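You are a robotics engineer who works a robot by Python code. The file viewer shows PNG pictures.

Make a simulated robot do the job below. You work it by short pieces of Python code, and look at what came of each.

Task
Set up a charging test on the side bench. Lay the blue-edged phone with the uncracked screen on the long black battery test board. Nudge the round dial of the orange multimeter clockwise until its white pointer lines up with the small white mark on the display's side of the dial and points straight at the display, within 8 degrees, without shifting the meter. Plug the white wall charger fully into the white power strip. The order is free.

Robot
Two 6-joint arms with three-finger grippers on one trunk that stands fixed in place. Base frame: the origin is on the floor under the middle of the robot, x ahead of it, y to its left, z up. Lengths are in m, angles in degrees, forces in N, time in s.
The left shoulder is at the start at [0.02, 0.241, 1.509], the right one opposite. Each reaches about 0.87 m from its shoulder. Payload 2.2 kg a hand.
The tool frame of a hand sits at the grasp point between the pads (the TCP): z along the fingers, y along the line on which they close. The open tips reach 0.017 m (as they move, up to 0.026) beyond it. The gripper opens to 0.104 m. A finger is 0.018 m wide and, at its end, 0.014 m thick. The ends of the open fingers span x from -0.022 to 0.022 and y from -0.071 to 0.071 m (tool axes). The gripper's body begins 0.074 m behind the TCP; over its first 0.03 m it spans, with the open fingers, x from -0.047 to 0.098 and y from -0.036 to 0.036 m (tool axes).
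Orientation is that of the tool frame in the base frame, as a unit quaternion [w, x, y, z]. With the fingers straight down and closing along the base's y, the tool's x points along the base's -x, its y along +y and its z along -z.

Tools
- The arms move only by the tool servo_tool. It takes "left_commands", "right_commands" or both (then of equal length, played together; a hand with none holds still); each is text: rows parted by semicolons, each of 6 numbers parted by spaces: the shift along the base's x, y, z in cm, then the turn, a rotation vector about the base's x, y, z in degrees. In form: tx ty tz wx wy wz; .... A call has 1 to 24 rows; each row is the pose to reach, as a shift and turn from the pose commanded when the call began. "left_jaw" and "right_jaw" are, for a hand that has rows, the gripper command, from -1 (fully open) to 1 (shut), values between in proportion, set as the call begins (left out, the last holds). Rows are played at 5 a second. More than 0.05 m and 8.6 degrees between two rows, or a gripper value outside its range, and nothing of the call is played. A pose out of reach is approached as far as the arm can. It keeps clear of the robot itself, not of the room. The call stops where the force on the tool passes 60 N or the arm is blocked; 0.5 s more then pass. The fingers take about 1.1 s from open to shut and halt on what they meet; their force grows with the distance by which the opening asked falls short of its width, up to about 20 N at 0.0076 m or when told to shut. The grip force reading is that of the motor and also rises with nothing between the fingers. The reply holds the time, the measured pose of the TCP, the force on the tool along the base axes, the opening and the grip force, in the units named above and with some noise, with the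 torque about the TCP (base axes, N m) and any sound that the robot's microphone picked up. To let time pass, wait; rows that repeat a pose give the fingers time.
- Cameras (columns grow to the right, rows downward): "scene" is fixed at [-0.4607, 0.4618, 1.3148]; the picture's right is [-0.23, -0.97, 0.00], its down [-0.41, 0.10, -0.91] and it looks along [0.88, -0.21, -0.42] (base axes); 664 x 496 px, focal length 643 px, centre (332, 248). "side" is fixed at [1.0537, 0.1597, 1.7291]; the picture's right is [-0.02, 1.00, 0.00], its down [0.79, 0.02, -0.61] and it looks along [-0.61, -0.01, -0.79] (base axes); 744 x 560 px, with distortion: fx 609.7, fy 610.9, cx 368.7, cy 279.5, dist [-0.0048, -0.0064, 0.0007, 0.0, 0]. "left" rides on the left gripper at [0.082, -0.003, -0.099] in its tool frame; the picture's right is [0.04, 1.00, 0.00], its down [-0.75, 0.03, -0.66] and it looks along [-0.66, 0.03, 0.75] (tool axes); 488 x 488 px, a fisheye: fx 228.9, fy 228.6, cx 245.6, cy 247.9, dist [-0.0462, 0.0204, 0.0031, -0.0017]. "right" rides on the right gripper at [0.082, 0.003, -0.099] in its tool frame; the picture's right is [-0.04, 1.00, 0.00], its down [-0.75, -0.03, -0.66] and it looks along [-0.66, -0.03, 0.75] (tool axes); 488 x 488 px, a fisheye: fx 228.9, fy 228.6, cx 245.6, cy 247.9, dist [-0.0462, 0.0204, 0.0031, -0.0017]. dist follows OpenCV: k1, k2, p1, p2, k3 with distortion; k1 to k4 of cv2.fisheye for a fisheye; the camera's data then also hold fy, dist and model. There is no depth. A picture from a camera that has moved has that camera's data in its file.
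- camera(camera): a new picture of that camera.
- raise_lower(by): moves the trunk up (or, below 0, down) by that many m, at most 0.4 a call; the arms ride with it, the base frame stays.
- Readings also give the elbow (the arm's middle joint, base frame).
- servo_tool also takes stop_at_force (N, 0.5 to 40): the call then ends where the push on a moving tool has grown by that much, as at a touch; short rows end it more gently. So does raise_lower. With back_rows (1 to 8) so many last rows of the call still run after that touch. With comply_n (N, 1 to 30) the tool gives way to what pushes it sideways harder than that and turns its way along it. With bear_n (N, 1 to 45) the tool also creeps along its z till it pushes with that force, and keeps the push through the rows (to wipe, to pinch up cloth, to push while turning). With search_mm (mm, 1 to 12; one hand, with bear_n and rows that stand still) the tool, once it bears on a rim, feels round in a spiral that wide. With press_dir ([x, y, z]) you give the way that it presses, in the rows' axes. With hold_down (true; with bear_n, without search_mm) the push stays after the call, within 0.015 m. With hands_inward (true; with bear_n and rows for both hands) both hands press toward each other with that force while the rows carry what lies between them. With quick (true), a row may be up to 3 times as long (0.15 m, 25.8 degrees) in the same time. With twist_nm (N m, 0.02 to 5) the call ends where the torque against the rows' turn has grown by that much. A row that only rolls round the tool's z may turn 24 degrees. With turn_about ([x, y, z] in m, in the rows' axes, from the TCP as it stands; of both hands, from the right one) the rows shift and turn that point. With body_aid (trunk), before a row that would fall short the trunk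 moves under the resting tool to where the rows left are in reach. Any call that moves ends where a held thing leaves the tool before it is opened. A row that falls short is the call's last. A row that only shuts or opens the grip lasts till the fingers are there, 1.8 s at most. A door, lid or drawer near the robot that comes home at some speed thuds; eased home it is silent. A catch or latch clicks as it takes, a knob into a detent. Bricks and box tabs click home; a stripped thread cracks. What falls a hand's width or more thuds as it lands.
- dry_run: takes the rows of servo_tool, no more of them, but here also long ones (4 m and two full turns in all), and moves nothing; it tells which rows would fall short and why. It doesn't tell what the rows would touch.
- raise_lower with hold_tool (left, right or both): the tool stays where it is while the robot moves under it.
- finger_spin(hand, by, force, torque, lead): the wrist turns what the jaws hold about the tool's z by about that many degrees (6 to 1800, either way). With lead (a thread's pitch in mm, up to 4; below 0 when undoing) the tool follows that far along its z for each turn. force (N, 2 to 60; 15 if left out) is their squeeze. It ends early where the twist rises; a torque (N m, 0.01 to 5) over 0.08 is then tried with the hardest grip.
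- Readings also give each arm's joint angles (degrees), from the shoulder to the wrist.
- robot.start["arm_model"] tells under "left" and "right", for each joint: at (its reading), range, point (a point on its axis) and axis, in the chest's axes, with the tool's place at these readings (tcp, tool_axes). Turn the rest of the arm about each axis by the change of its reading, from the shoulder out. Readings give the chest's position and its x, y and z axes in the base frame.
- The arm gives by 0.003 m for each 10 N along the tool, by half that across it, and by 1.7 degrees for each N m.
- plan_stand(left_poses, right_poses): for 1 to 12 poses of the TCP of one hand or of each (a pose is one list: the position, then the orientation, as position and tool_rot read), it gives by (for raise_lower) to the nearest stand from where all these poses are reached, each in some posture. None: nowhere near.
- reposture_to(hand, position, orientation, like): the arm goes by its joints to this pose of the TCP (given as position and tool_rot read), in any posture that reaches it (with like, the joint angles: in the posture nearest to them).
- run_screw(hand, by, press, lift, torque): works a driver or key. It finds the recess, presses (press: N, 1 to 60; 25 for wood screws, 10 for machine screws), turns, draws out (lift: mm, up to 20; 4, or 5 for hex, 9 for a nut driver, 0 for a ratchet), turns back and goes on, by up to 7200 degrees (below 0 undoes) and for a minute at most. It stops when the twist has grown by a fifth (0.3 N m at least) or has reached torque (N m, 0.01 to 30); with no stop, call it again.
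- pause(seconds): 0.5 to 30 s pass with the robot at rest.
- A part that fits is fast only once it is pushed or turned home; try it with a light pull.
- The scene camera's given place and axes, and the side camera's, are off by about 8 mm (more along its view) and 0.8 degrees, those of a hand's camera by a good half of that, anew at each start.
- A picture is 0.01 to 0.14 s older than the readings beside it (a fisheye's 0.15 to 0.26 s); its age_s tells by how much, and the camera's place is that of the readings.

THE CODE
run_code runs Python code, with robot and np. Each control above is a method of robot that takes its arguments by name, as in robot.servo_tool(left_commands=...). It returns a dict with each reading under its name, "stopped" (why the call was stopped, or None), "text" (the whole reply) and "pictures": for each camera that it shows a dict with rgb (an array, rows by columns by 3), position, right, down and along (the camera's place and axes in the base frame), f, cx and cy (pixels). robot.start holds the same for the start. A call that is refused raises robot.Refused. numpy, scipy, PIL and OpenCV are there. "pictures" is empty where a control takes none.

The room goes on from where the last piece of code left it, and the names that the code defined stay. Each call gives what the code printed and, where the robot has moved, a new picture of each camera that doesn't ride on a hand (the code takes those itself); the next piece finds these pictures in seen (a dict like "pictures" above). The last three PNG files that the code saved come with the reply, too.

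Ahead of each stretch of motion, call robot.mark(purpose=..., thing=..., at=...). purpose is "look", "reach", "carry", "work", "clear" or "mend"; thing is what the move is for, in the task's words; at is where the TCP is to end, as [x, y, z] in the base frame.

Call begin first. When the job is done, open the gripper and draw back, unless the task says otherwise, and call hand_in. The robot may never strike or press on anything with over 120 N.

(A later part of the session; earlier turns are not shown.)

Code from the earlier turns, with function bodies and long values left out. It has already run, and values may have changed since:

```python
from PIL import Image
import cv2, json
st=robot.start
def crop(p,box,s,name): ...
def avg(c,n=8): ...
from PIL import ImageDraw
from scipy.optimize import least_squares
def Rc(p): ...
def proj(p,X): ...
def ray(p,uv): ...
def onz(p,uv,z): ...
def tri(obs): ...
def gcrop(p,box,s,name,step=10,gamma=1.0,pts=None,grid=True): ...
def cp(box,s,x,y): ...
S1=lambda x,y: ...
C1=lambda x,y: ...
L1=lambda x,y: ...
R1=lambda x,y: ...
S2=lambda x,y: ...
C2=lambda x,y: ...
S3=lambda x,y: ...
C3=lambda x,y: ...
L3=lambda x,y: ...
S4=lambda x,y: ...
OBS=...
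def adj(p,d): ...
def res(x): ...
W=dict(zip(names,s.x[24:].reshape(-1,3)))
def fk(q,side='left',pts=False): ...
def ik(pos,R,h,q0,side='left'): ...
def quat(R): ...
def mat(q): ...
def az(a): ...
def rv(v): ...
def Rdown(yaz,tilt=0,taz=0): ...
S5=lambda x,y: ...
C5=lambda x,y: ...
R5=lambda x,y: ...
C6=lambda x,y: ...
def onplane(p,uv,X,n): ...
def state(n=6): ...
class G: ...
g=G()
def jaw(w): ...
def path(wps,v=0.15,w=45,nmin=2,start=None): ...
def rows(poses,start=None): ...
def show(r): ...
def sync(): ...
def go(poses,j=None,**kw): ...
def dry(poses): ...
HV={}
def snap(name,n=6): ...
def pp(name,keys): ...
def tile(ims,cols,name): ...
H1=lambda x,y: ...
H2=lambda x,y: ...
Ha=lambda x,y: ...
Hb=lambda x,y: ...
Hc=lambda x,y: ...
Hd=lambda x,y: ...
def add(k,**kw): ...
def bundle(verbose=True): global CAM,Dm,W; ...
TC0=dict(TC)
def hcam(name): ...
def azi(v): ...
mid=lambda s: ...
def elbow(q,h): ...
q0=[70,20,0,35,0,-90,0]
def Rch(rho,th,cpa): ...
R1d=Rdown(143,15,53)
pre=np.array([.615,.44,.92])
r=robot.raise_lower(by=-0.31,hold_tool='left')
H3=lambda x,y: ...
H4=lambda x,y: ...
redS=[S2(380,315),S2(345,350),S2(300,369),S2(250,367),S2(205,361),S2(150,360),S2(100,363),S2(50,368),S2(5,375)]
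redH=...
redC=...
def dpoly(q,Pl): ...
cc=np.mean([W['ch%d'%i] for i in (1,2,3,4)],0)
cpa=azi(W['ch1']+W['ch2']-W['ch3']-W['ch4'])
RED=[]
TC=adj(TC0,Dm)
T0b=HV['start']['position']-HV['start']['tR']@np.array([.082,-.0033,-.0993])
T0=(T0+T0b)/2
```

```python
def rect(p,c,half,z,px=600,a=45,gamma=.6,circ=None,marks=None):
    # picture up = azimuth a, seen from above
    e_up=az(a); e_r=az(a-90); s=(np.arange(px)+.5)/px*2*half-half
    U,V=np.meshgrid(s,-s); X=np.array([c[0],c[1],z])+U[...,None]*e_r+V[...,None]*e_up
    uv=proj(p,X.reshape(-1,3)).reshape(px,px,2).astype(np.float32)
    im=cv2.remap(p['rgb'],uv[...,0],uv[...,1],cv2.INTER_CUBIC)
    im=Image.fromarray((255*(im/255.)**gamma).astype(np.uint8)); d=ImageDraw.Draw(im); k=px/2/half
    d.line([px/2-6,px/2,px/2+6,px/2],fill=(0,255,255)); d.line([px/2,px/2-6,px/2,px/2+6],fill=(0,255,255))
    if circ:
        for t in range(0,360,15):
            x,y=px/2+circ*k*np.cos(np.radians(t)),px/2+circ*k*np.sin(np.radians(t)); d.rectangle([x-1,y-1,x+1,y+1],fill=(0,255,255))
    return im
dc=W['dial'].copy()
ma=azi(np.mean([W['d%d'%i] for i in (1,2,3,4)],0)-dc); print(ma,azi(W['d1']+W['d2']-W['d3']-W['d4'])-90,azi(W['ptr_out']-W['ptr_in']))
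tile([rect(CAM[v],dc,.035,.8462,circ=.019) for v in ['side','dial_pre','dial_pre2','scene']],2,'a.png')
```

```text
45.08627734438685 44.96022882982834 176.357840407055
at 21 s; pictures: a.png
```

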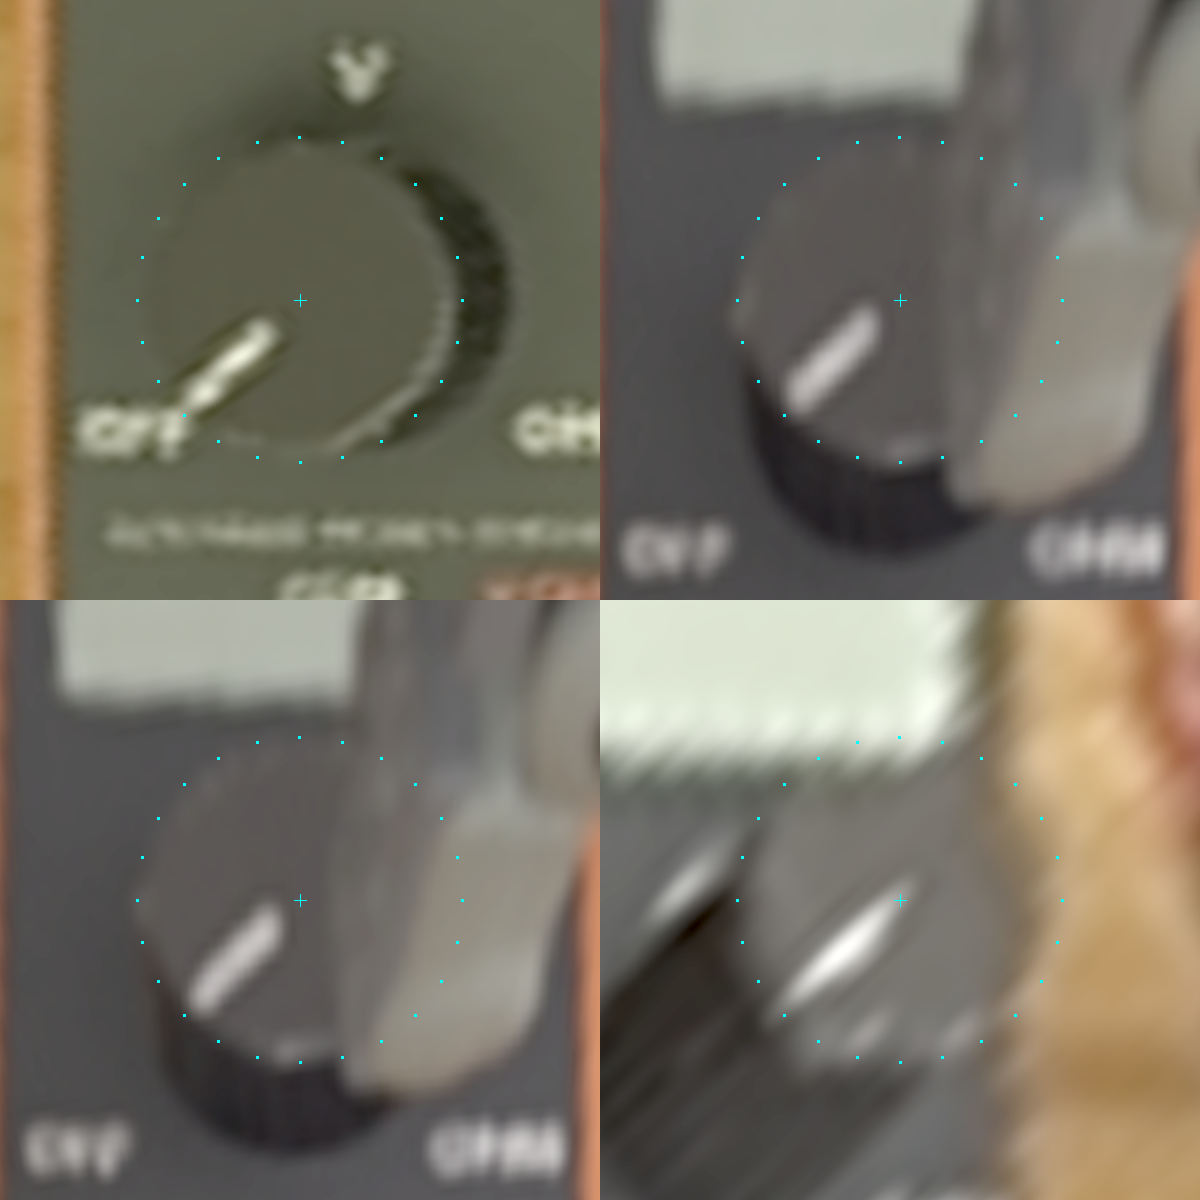

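```python
dc=np.array([W['dial'][0],W['dial'][1],.8387])-0.0004*az(45)
def dpose(d,dz=0,t=15.5):
    R=Rdown(109+d,t,19+d); return dc+[0,0,dz]-R[:,2]*.0255+0.0005*az(19+d),R
for h in [1.125,1.115]:
    print([ (ik(*dpose(d),h,q0)[0].round().tolist()) for d in (34,0,-34)])
pD,RD=dpose(34); print(pD)
g.p=pre.copy(); g.R=R1d
ps=path([(np.array([pD[0]-.002,pD[1]-.002,.93]),RD)],v=.09)
dry(ps)
robot.mark(purpose='reach',thing='round dial of the orange multimeter',at=pD.tolist())
r=go(ps)
snap('dial_over')
r=robot.raise_lower(by=-0.05); g.p=g.p+[0,0,-.05]; show(r); print(r['right_position'],r['right_contact_force'])
snap('dial_lo')
gcrop(HV['dial_lo'],(0,0,488,400),2.7,'a.png',step=20,gamma=.8,grid=False,pts=proj(hcam('dial_lo'),[W[k] for k in ['ch1','ch2','ch3','ch4','d1','d2','d3','d4','dial','OFF','OHM']]))
tile([rect(hcam(v),dc,.035,.8462,circ=.019) for v in ['dial_over','dial_lo']],2,'b.png')
dry([dpose(d) for d in (34,17,0,-17,-34)])
```

```text
[[72.0, 16.0, 0.0, 26.0, -4.0, -86.0, 38.0], [66.0, 20.0, 0.0, 37.0, 8.0, -89.0, 2.0], [71.0, 23.0, 0.0, 26.0, 16.0, -86.0, -35.0]]
[[72.0, 17.0, 0.0, 27.0, -4.0, -88.0, 37.0], [66.0, 20.0, 0.0, 38.0, 8.0, -90.0, 2.0], [72.0, 23.0, 0.0, 27.0, 16.0, -87.0, -35.0]]
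[0.6819 0.4674 0.8633]
every row is in reach
stopped: None t 22.0 pos [0.6798, 0.4682, 0.9305] err mm [-0.1  2.8  0.5] deg [-0.04  0.34 -0.15]
 F [-0.2, 1.1, 0.3] M [-0.01, 0.01, 0.0] gap 0.0536 grip 0.0 q [68.8, 17.9, 0.0, 44.8, -1.7, -98.3, 36.9] h 1.1689
  > left joints allow a turn about the tool's z of: [210.0, -130.0]
stopped: None t 23.2 pos [0.6797, 0.4678, 0.8818] err mm [-0.2  2.4  1.8] deg [-0.1   0.19 -0.17]
 F [-0.4, 0.4, -0.6] M [0.0, -0.01, 0.02] gap 0.0536 grip 0.0 q [68.4, 18.5, 0.0, 49.7, -0.8, -100.8, 37.1] h 1.1196
[0.5069, -0.2409, 0.6927] [-0.8, -0.4, -0.5]
every row is in reach
at 23 s; pictures: scene, side, a.png, b.png
```

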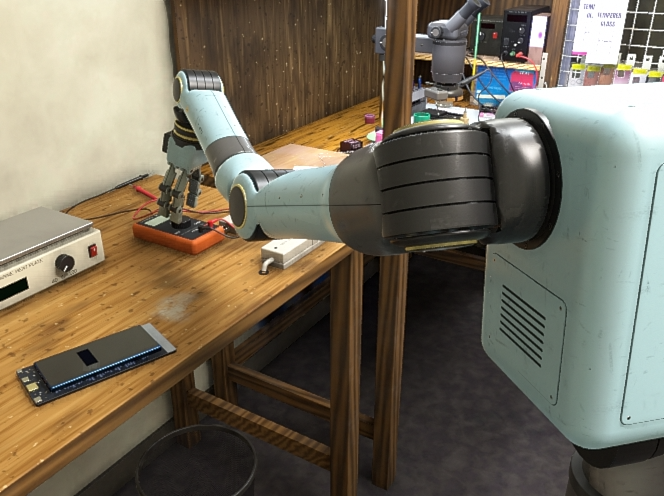

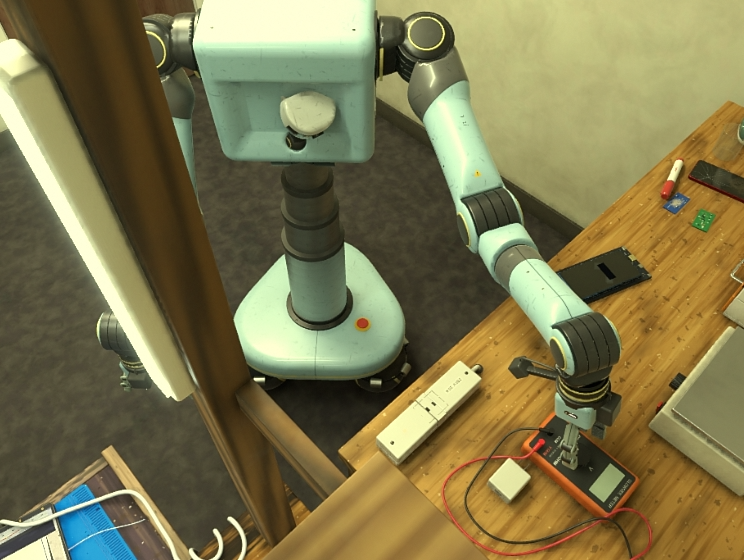

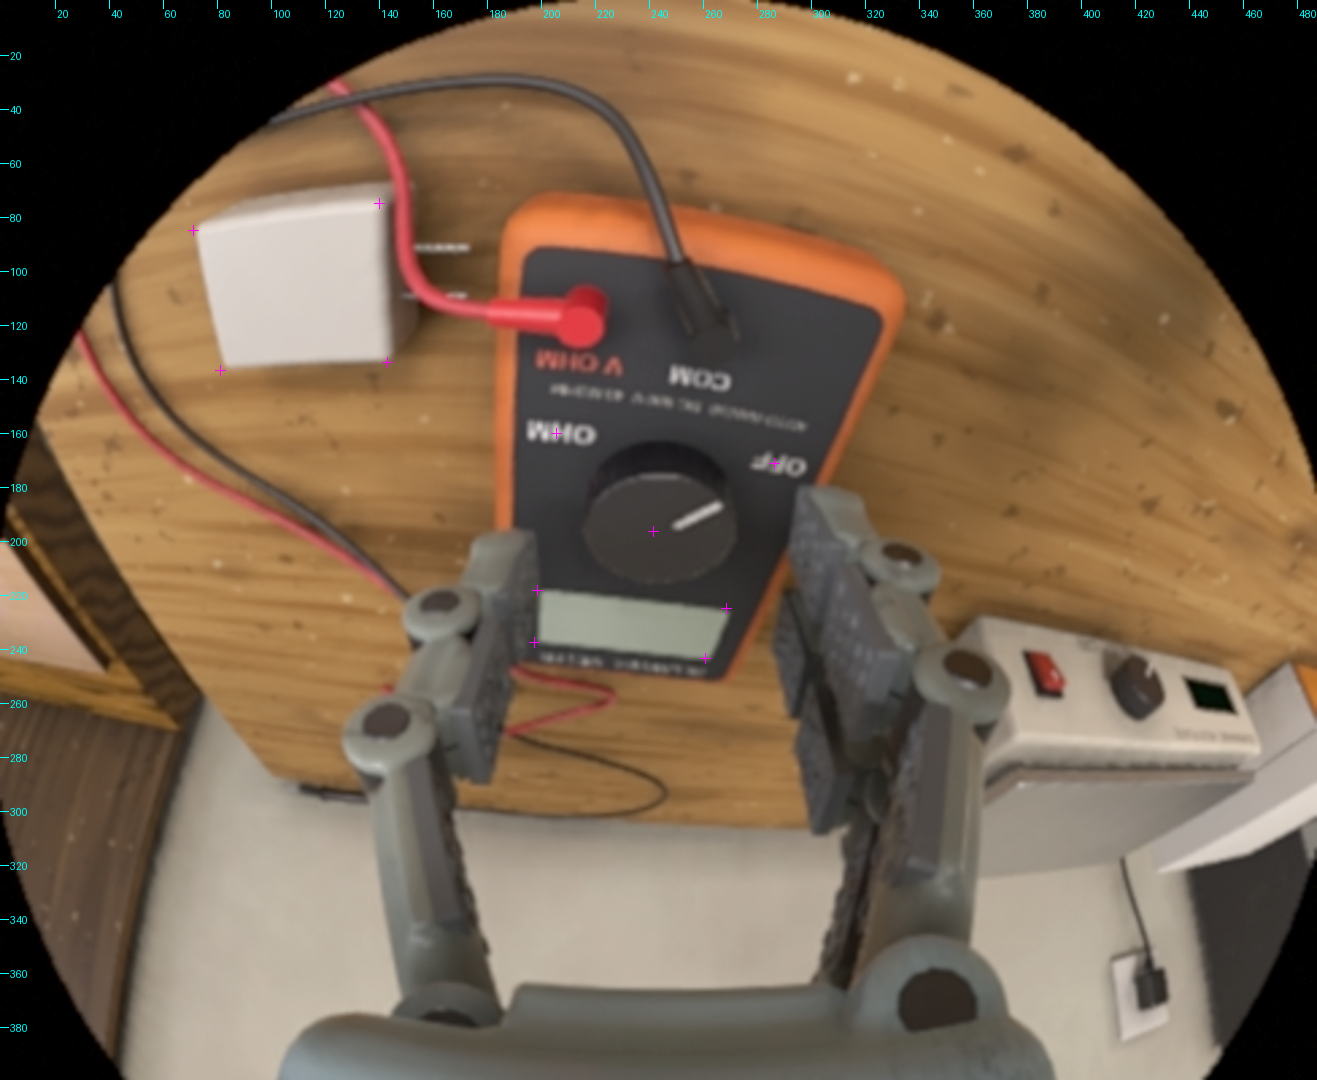

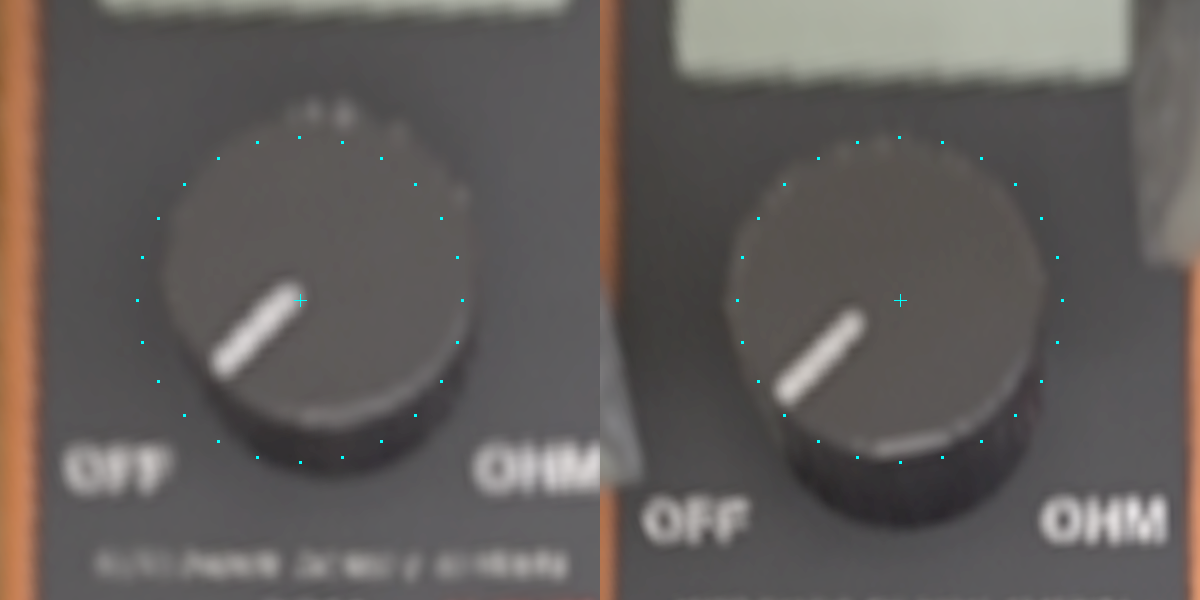

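```python
def to_tool(cam,X):
    Y=Rc(cam)@(np.array(X)-cam['position']); return TC['position']+Rc(TC).T@Y
cam=hcam('dial_lo'); X=np.array([dc[0],dc[1],.8462])+.00175*az(135)+.0002*az(45)
Xt=to_tool(cam,X); Rtrue=Rc(cam).T@Rc(TC); Xc=g.p+Rtrue@Xt; print(Xt,Xc,X)
dc0=dc.copy()
dc=np.array([Xc[0],Xc[1],.8387+(Xc[2]-.8462)*.7]); print(dc)
pD,RD=dpose(34)
ps=path([(pD+[0,0,.006],RD),(pD,RD)],v=.025)+[(pD,RD)]
r=go(ps,jaw(.050),stop_at_force=3)
snap('dial_at')
gcrop(HV['dial_at'],(130,90,380,310),5,'a.png',step=20,gamma=.7,grid=False)
gcrop(avg('scene'),(125,170,265,265),8,'b.png',gamma=.7,grid=False)
```

```text
[0.0013 0.0003 0.0369] [0.6848 0.4724 0.8441] [0.6847 0.4738 0.8462]
[0.6848 0.4724 0.8372]
stopped: None t 24.6 pos [0.6811, 0.4694, 0.8631] err mm [0.1 2.  1.3] deg [-0.1   0.19 -0.17]
 F [0.2, 0.4, -0.4] M [-0.01, -0.01, 0.03] gap 0.0505 grip 0.0 q [67.3, 18.5, 0.0, 48.4, -0.5, -98.5, 37.3] h 1.1188
  > left joints allow a turn about the tool's z of: [210.0, -130.0]
at 25 s; pictures: scene, side, a.png, b.png
```

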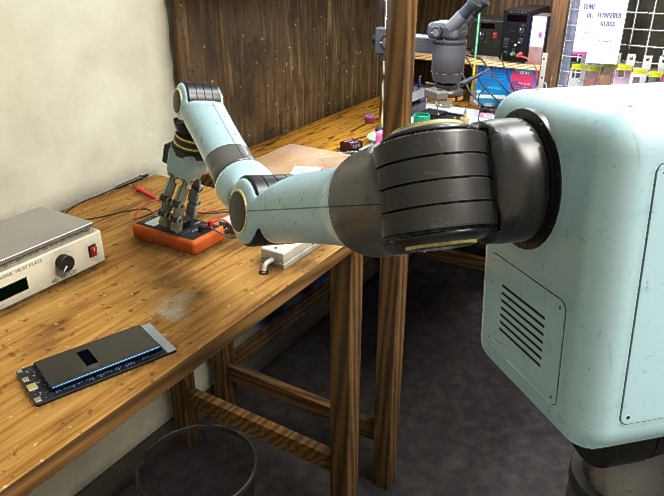

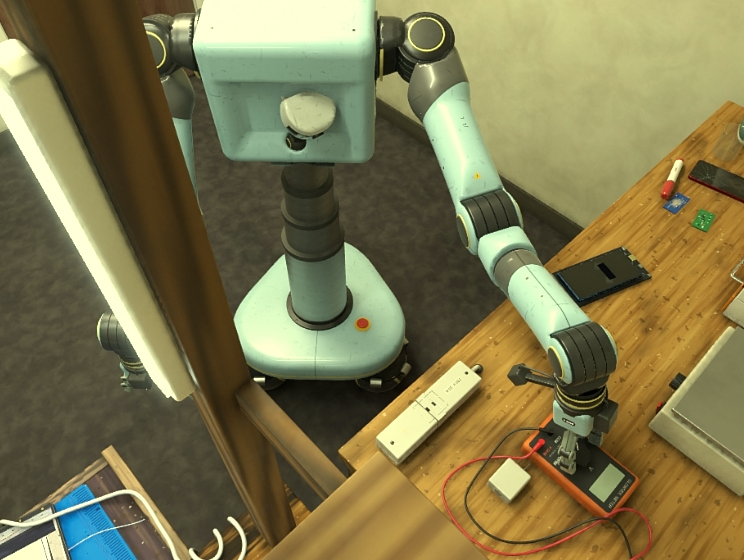

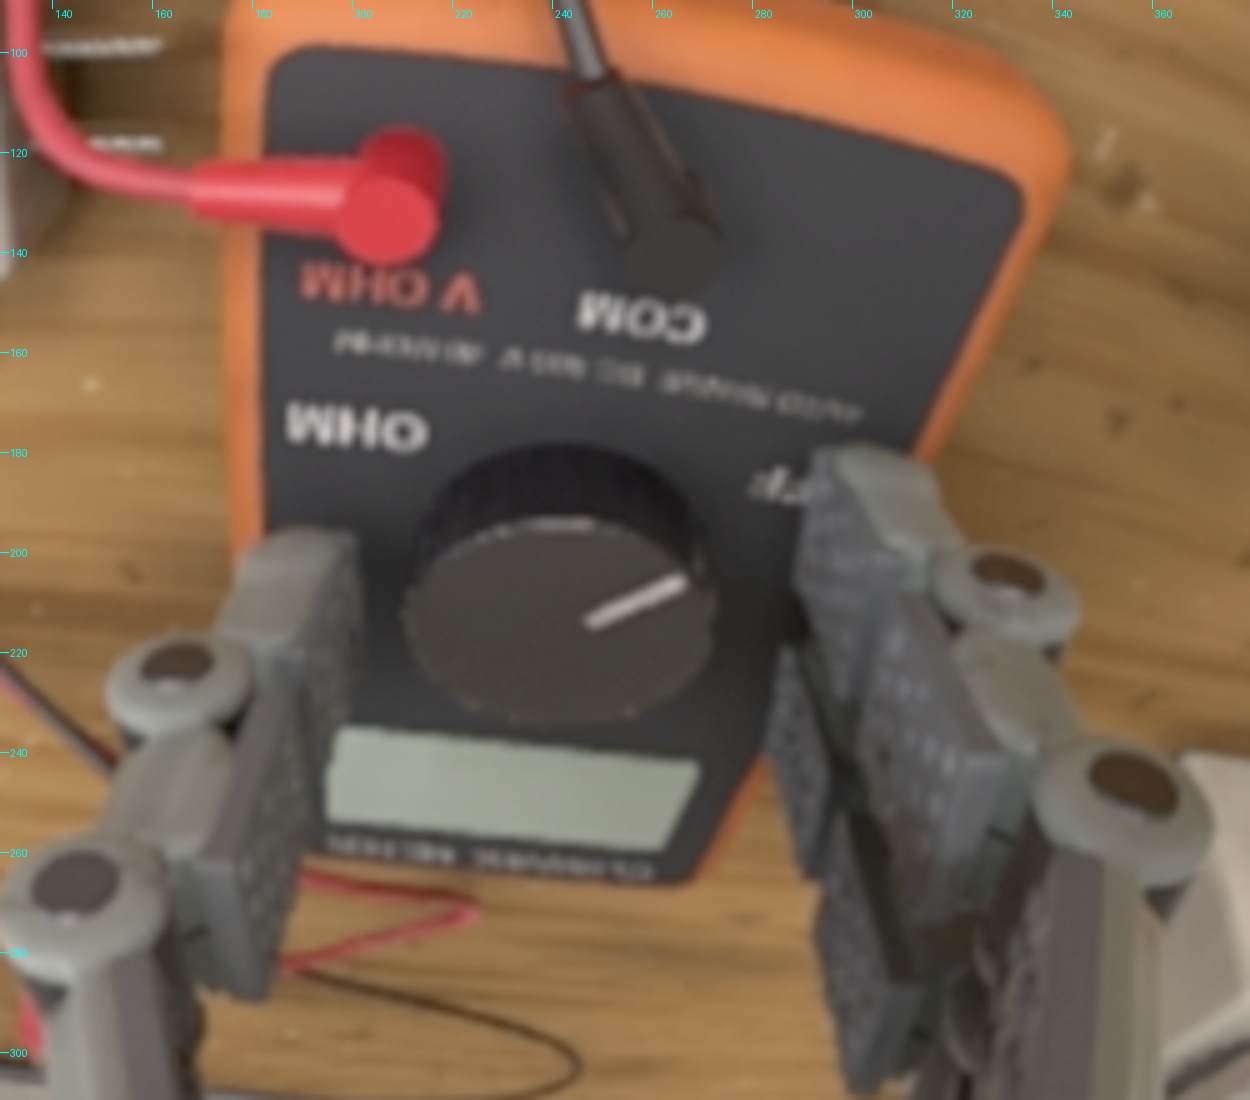

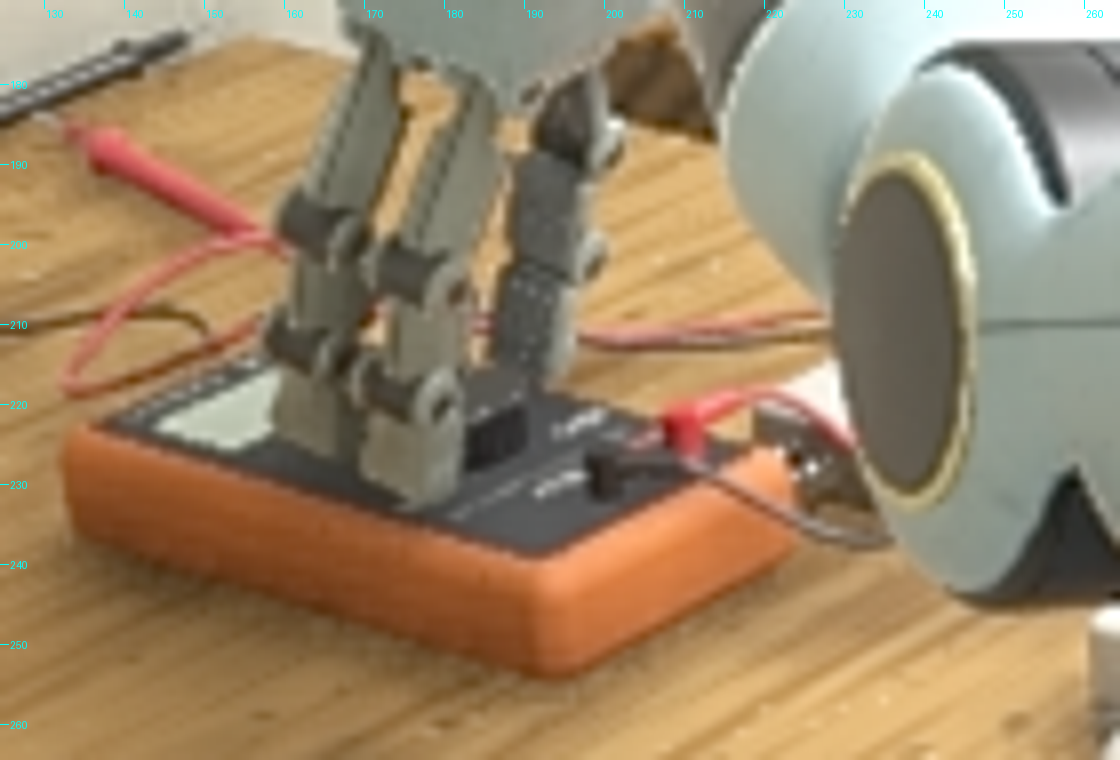

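```python
H5=lambda x,y:cp((130,90),5,x,y)
cam=hcam('dial_at')
rim=[(403,618),(717,612),(560,517),(560,727),(450,546),(670,550),(465,708),(660,702)]
Xr=np.array([onz(cam,H5(*a),.8462) for a in rim])
s=least_squares(lambda x:np.linalg.norm(Xr[:,:2]-x[:2],axis=1)-x[2],[.686,.473,.019]); print(s.x,s.fun*1000)
for z in [.8462,.843,.84,.832]: print(z,to_tool(cam,[s.x[0],s.x[1],z])*1000)
print([onz(cam,H5(*a),.8322) for a in [(700,764),(664,851),(336,728),(357,428)]],W['d1'],W['d2'],W['d4'],W['OHM'])
print(azi(onz(cam,H5(684,579),.8465)-onz(cam,H5(586,625),.8465)),azi(onz(cam,H5(700,764),.8322)-onz(cam,H5(336,728),.8322))-90)
```

```text
[0.6856 0.4726 0.0184] [-0.1784  0.2487  0.0379 -0.0656 -0.0467 -0.0496  0.339  -0.2853]
0.8462 [-1.347  -1.3947 17.6291]
0.843 [-0.4974 -1.4003 20.7143]
0.84 [ 0.2991 -1.4056 23.6066]
0.832 [ 2.4232 -1.4197 31.3195]
[array([0.6947, 0.5228, 0.8322]), array([0.7133, 0.5424, 0.8322]), array([0.7353, 0.483 , 0.8322]), array([0.6929, 0.4428, 0.8322])] [0.6945 0.5233 0.832 ] [0.7137 0.5418 0.8328] [0.7363 0.4819 0.8328] [0.6934 0.443  0.8319]
-179.21676777393722 45.568522850613675
at 25 s; pictures: none, as the robot has not moved
```

```python
dc=dc-0.0016*RD[:,1]; pD,RD=dpose(34)
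robot.mark(purpose='work',thing='round dial of the orange multimeter',at=dpose(-34)[0].tolist())
r=go([(pD,RD)]*3,jaw(.034))
snap('dial_g1')
gcrop(HV['dial_g1'],(130,90,380,310),5,'a.png',step=20,gamma=.7,grid=False)
```

```text
stopped: None t 25.2 pos [0.6818, 0.4693, 0.8639] err mm [-0.5  2.9  2.1] deg [-0.15  0.29 -0.16]
 F [-1.4, -0.2, -0.5] M [-0.06, -0.03, -0.01] gap 0.036 grip 5.4 q [67.8, 18.3, 0.0, 47.6, -0.8, -98.2, 37.4] h 1.1188
  > left joints allow a turn about the tool's z of: [210.0, -130.0]
at 25 s; pictures: scene, side, a.png
```

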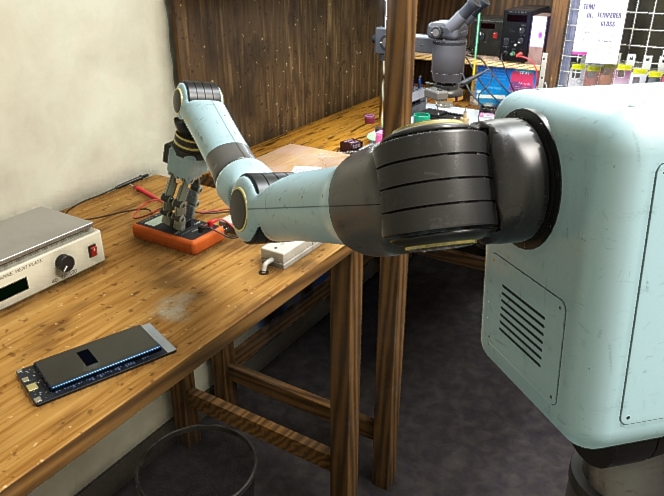

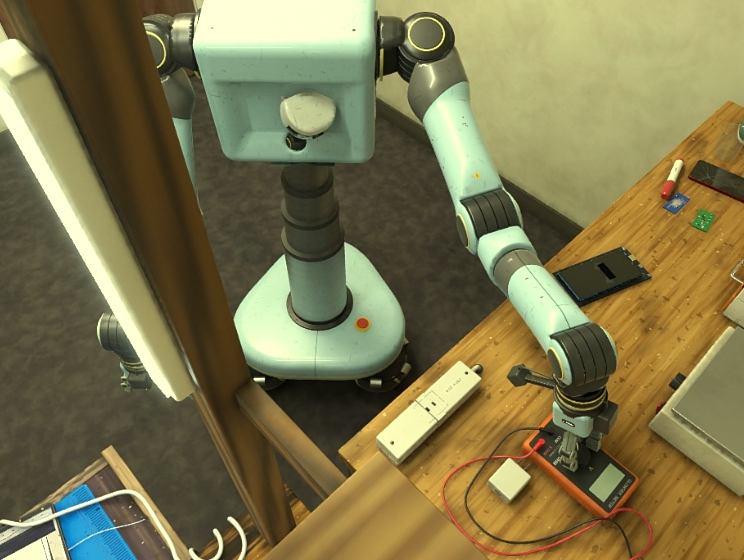

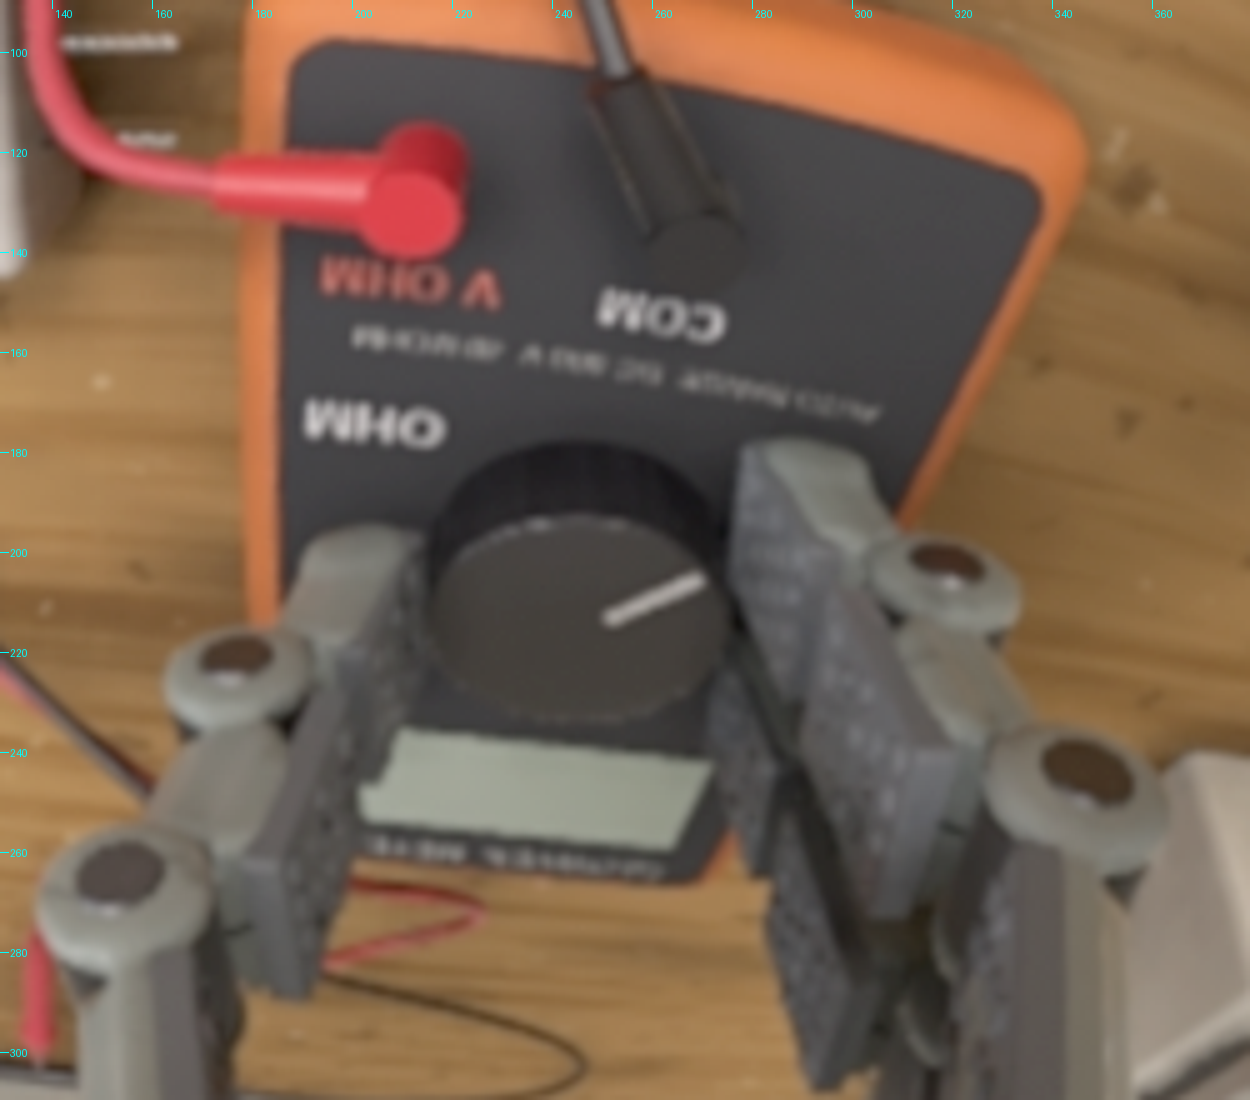

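```python
def ease(n):
    s=np.arange(1,n+1)/n; return 0.4*s+0.6*(3*s**2-2*s**3)
ps=[dpose(34-68*s) for s in ease(15)]; ps+=[ps[-1]]
r=go(ps,jaw(.0308))
snap('dial_t1')
gcrop(HV['dial_t1'],(100,70,400,330),4,'a.png',step=20,gamma=.7,grid=False)
def fixed(c):
    p=dict(CAM[c]); p['rgb']=avg(c)['rgb']; return p
sd=fixed('side')
tile([rect(CAM['side'],dc0,.1,.832,gamma=.9),rect(sd,dc0,.1,.832,gamma=.9),rect(hcam('dial_t1'),dc0,.1,.832),rect(hcam('dial_t1'),dc0,.035,.8462,circ=.0185)],2,'b.png')
```

```text
stopped: None t 28.6 pos [0.6787, 0.4759, 0.8639] err mm [-1.3  2.8  2.1] deg [-0.02 -0.04 -0.2 ]
 F [-1.1, 1.1, 2.5] M [-0.06, 0.06, 0.02] gap 0.036 grip 11.5 q [66.8, 25.4, 0.0, 47.0, 21.4, -96.3, -31.3] h 1.1188
  > left joints allow a turn about the tool's z of: [140.0, -200.0]
at 29 s; pictures: scene, side, a.png, b.png
```

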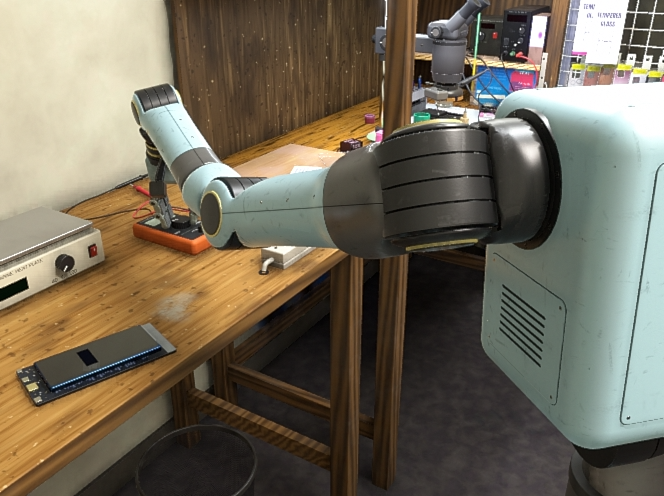

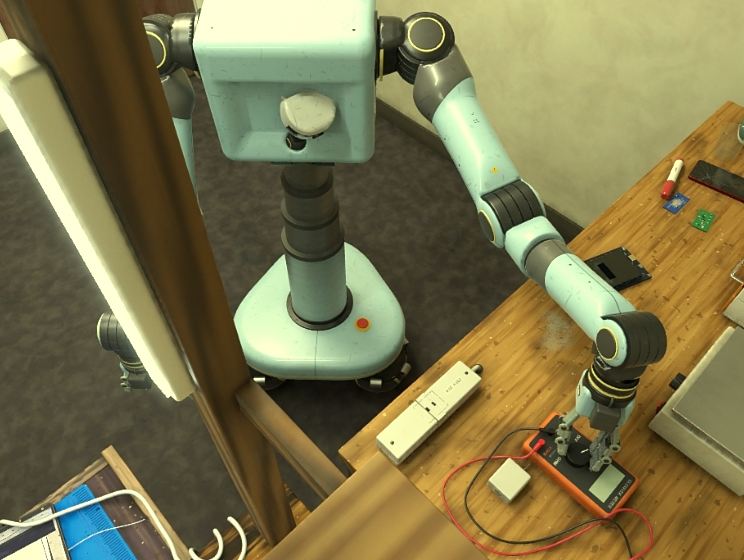

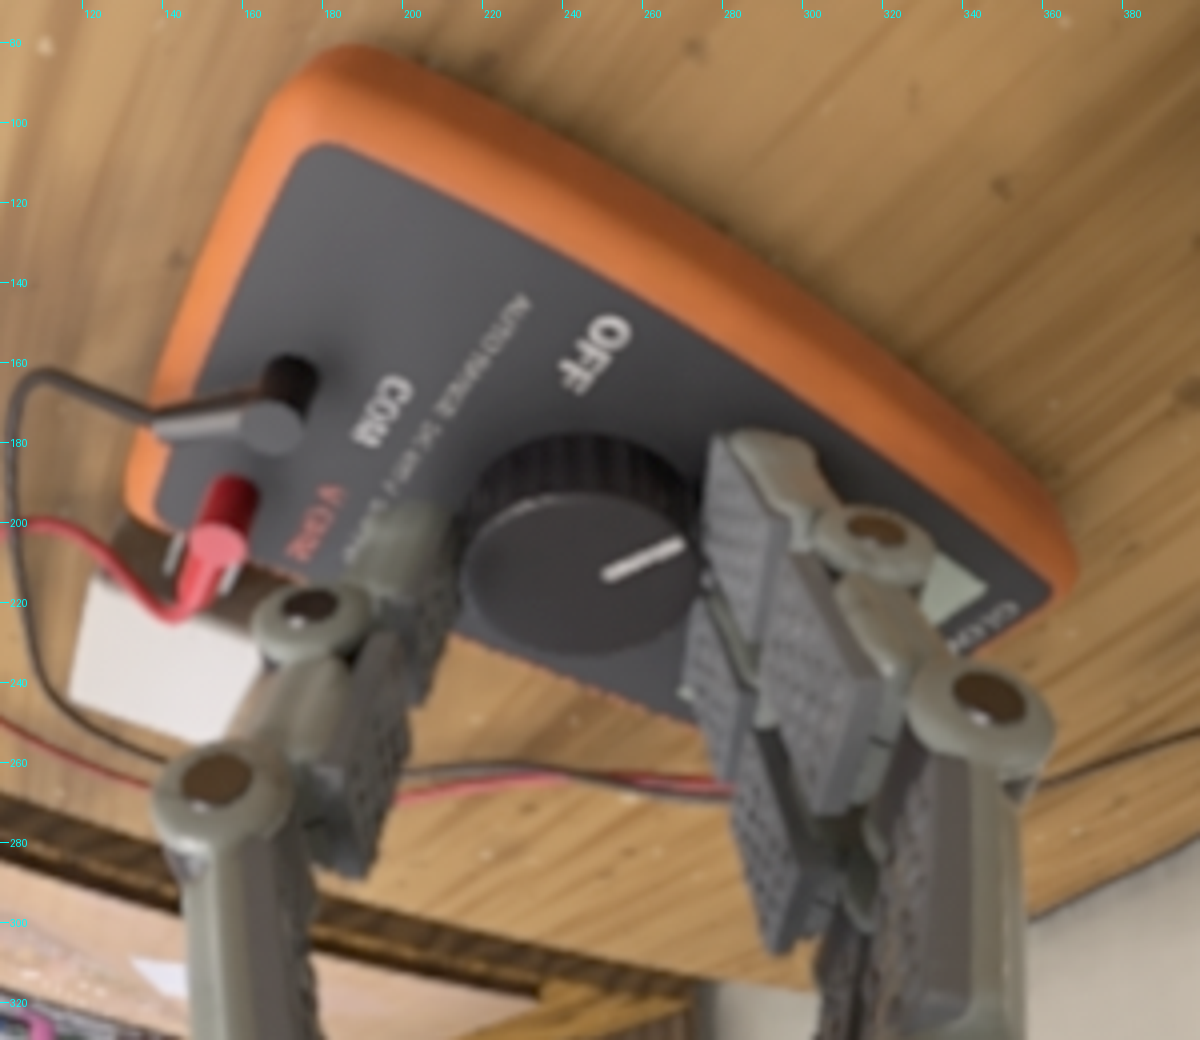

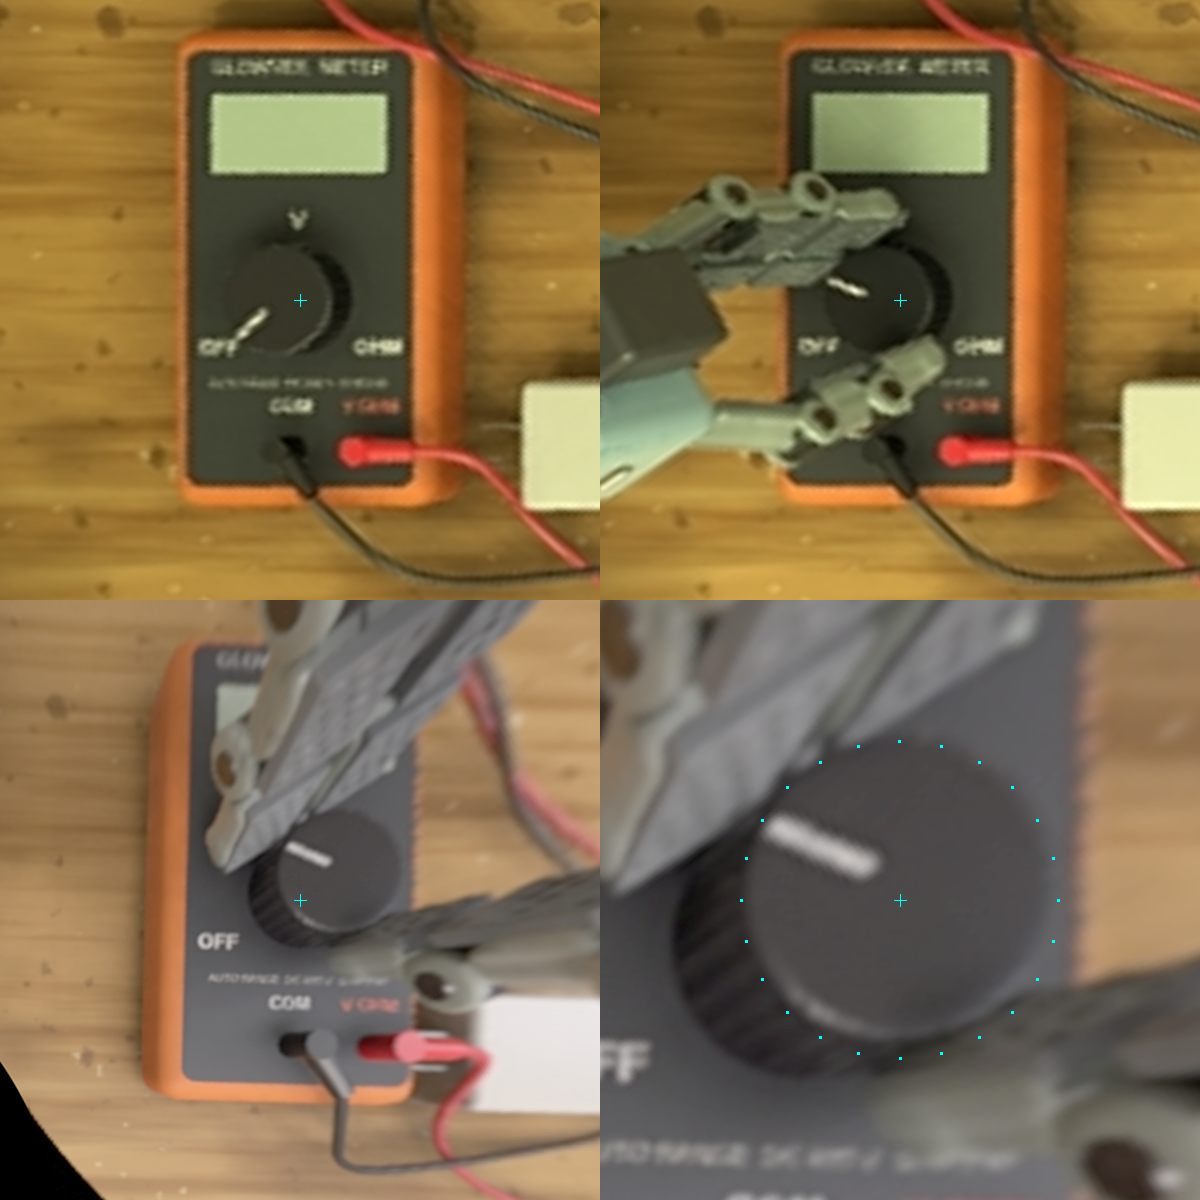

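```python
def pointer(cam,c=None,z=.8465,rad=.0185):
    c=dc0 if c is None else c
    s=np.arange(-.02,.02,.0002); U,V=np.meshgrid(s,s); X=np.stack([c[0]+U,c[1]+V,0*U+z],-1)
    uv=proj(cam,X.reshape(-1,3)).reshape(len(s),len(s),2).astype(np.float32)
    im=cv2.remap(cam['rgb'],uv[...,0],uv[...,1],cv2.INTER_CUBIC).astype(float).mean(2); m=np.hypot(U,V)<rad
    inner=np.hypot(U,V)<.014; th=(np.median(im[inner])+im[inner].max())/2
    n,lab=cv2.connectedComponents(((im>th)&m).astype(np.uint8)); k=lab.ravel()[np.argmax((im*inner).ravel())]
    w=(im-th)*(lab==k); mu=np.array([(w*U).sum(),(w*V).sum()])/w.sum()
    d=np.stack([U-mu[0],V-mu[1]],-1).reshape(-1,2); C=(d*w.reshape(-1,1)).T@d; e=np.linalg.eigh(C)[1][:,1]; e*=np.sign(e@mu)
    return round(azi(e),1),round(azi(mu),1)
print('start',pointer(hcam('dial_at')),pointer(CAM['side']),'now',pointer(hcam('dial_t1')),pointer(sd))
robot.mark(purpose='reach',thing='round dial of the orange multimeter, for the second stroke',at=dpose(34)[0].tolist())
ps=[dpose(-34)]*2+[dpose(-34+68*s,dz=.002*np.sin(np.pi*s)**.5) for s in ease(11)[:-1]]+[dpose(34)]
r=go(ps,jaw(.047))
robot.mark(purpose='work',thing='round dial of the orange multimeter',at=dpose(-33)[0].tolist())
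r=go([dpose(34)]*3,jaw(.0308))
snap('dial_g2'); print(pointer(hcam('dial_g2')))
sd=fixed('side')
tile([rect(CAM['side'],dc0,.1,.832,gamma=.9),rect(sd,dc0,.1,.832,gamma=.9),rect(hcam('dial_g2'),dc0,.1,.832),rect(hcam('dial_g2'),dc0,.035,.8462,circ=.0185)],2,'b.png')
```

```text
start (np.float64(179.8), np.float64(177.4)) (np.float64(179.2), np.float64(177.6)) now (np.float64(111.5), np.float64(102.2)) (np.float64(112.9), np.float64(108.3))
stopped: None t 32.0 pos [0.683, 0.4697, 0.8642] err mm [0.7 3.3 2.4] deg [-0.12  0.16  0.09]
 F [-0.5, -0.3, 0.7] M [0.03, -0.04, 0.03] gap 0.0465 grip 0.0 q [68.0, 18.3, 0.0, 47.1, -0.8, -97.8, 37.5] h 1.1188
  > left joints allow a turn about the tool's z of: [210.0, -130.0]
stopped: None t 33.8 pos [0.6828, 0.4689, 0.8627] err mm [0.5 2.5 0.9] deg [-0.21  0.38 -0.05]
 F [0.0, 0.2, 0.7] M [-0.02, 0.04, 0.04] gap 0.0353 grip 11.5 q [67.8, 18.3, 0.0, 47.4, -0.7, -98.0, 37.5] h 1.1188
  > left joints allow a turn about the tool's z of: [210.0, -130.0]
(np.float64(110.4), np.float64(108.0))
at 34 s; pictures: scene, side, b.png
```

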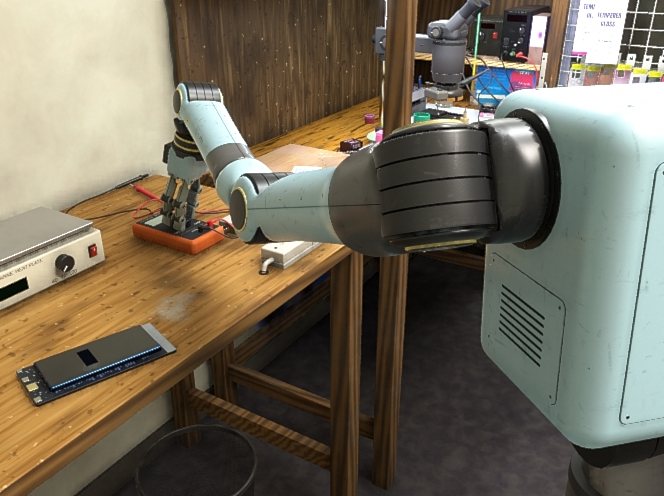

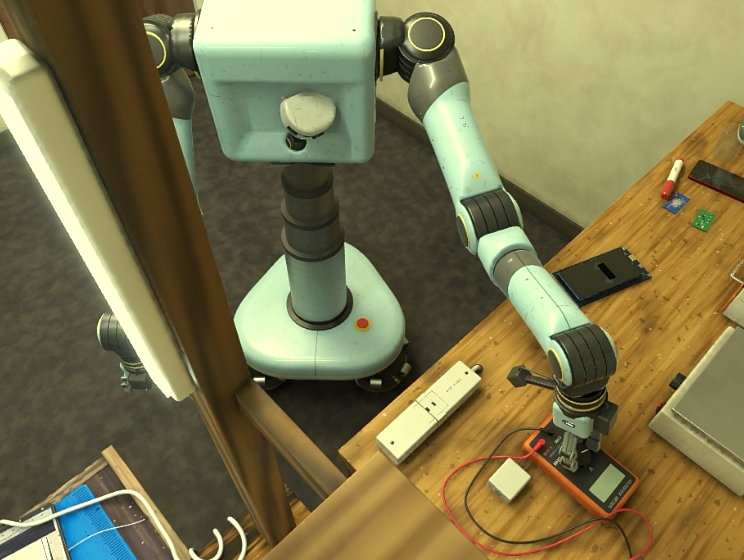

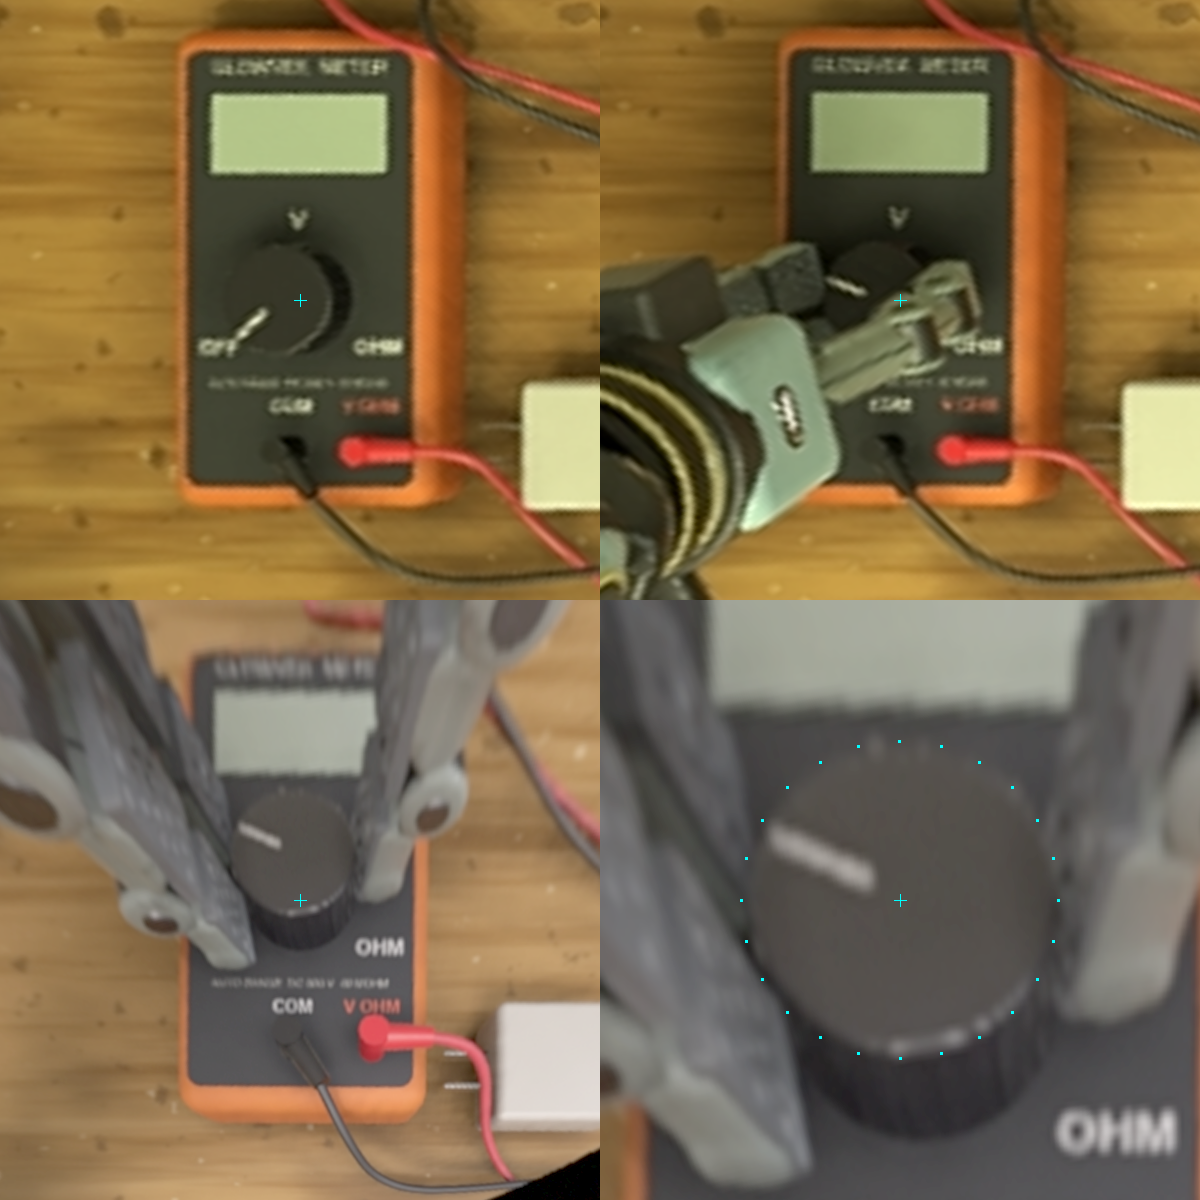

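```python
ps=[dpose(34-66.2*s) for s in ease(15)]; ps+=[ps[-1]]
r=go(ps)
snap('dial_t2'); sd=fixed('side'); print(pointer(hcam('dial_t2')),pointer(sd))
tile([rect(CAM['side'],dc0,.1,.832,gamma=.9),rect(sd,dc0,.1,.832,gamma=.9),rect(hcam('dial_t2'),dc0,.1,.832),rect(hcam('dial_t2'),dc0,.035,.8462,circ=.0185)],2,'b.png')
```

```text
stopped: None t 38.0 pos [0.6805, 0.4746, 0.862] err mm [0.6 1.7 0.2] deg [0.29 0.2  0.14]
 F [0.7, 0.1, 0.3] M [-0.01, 0.08, -0.02] gap 0.0353 grip 11.8 q [66.3, 25.1, 0.0, 48.0, 20.7, -96.5, -29.0] h 1.1188
  > left joints allow a turn about the tool's z of: [140.0, -200.0]
(np.float64(45.1), np.float64(49.7)) (np.float64(45.4), np.float64(45.0))
at 38 s; pictures: scene, side, b.png
```

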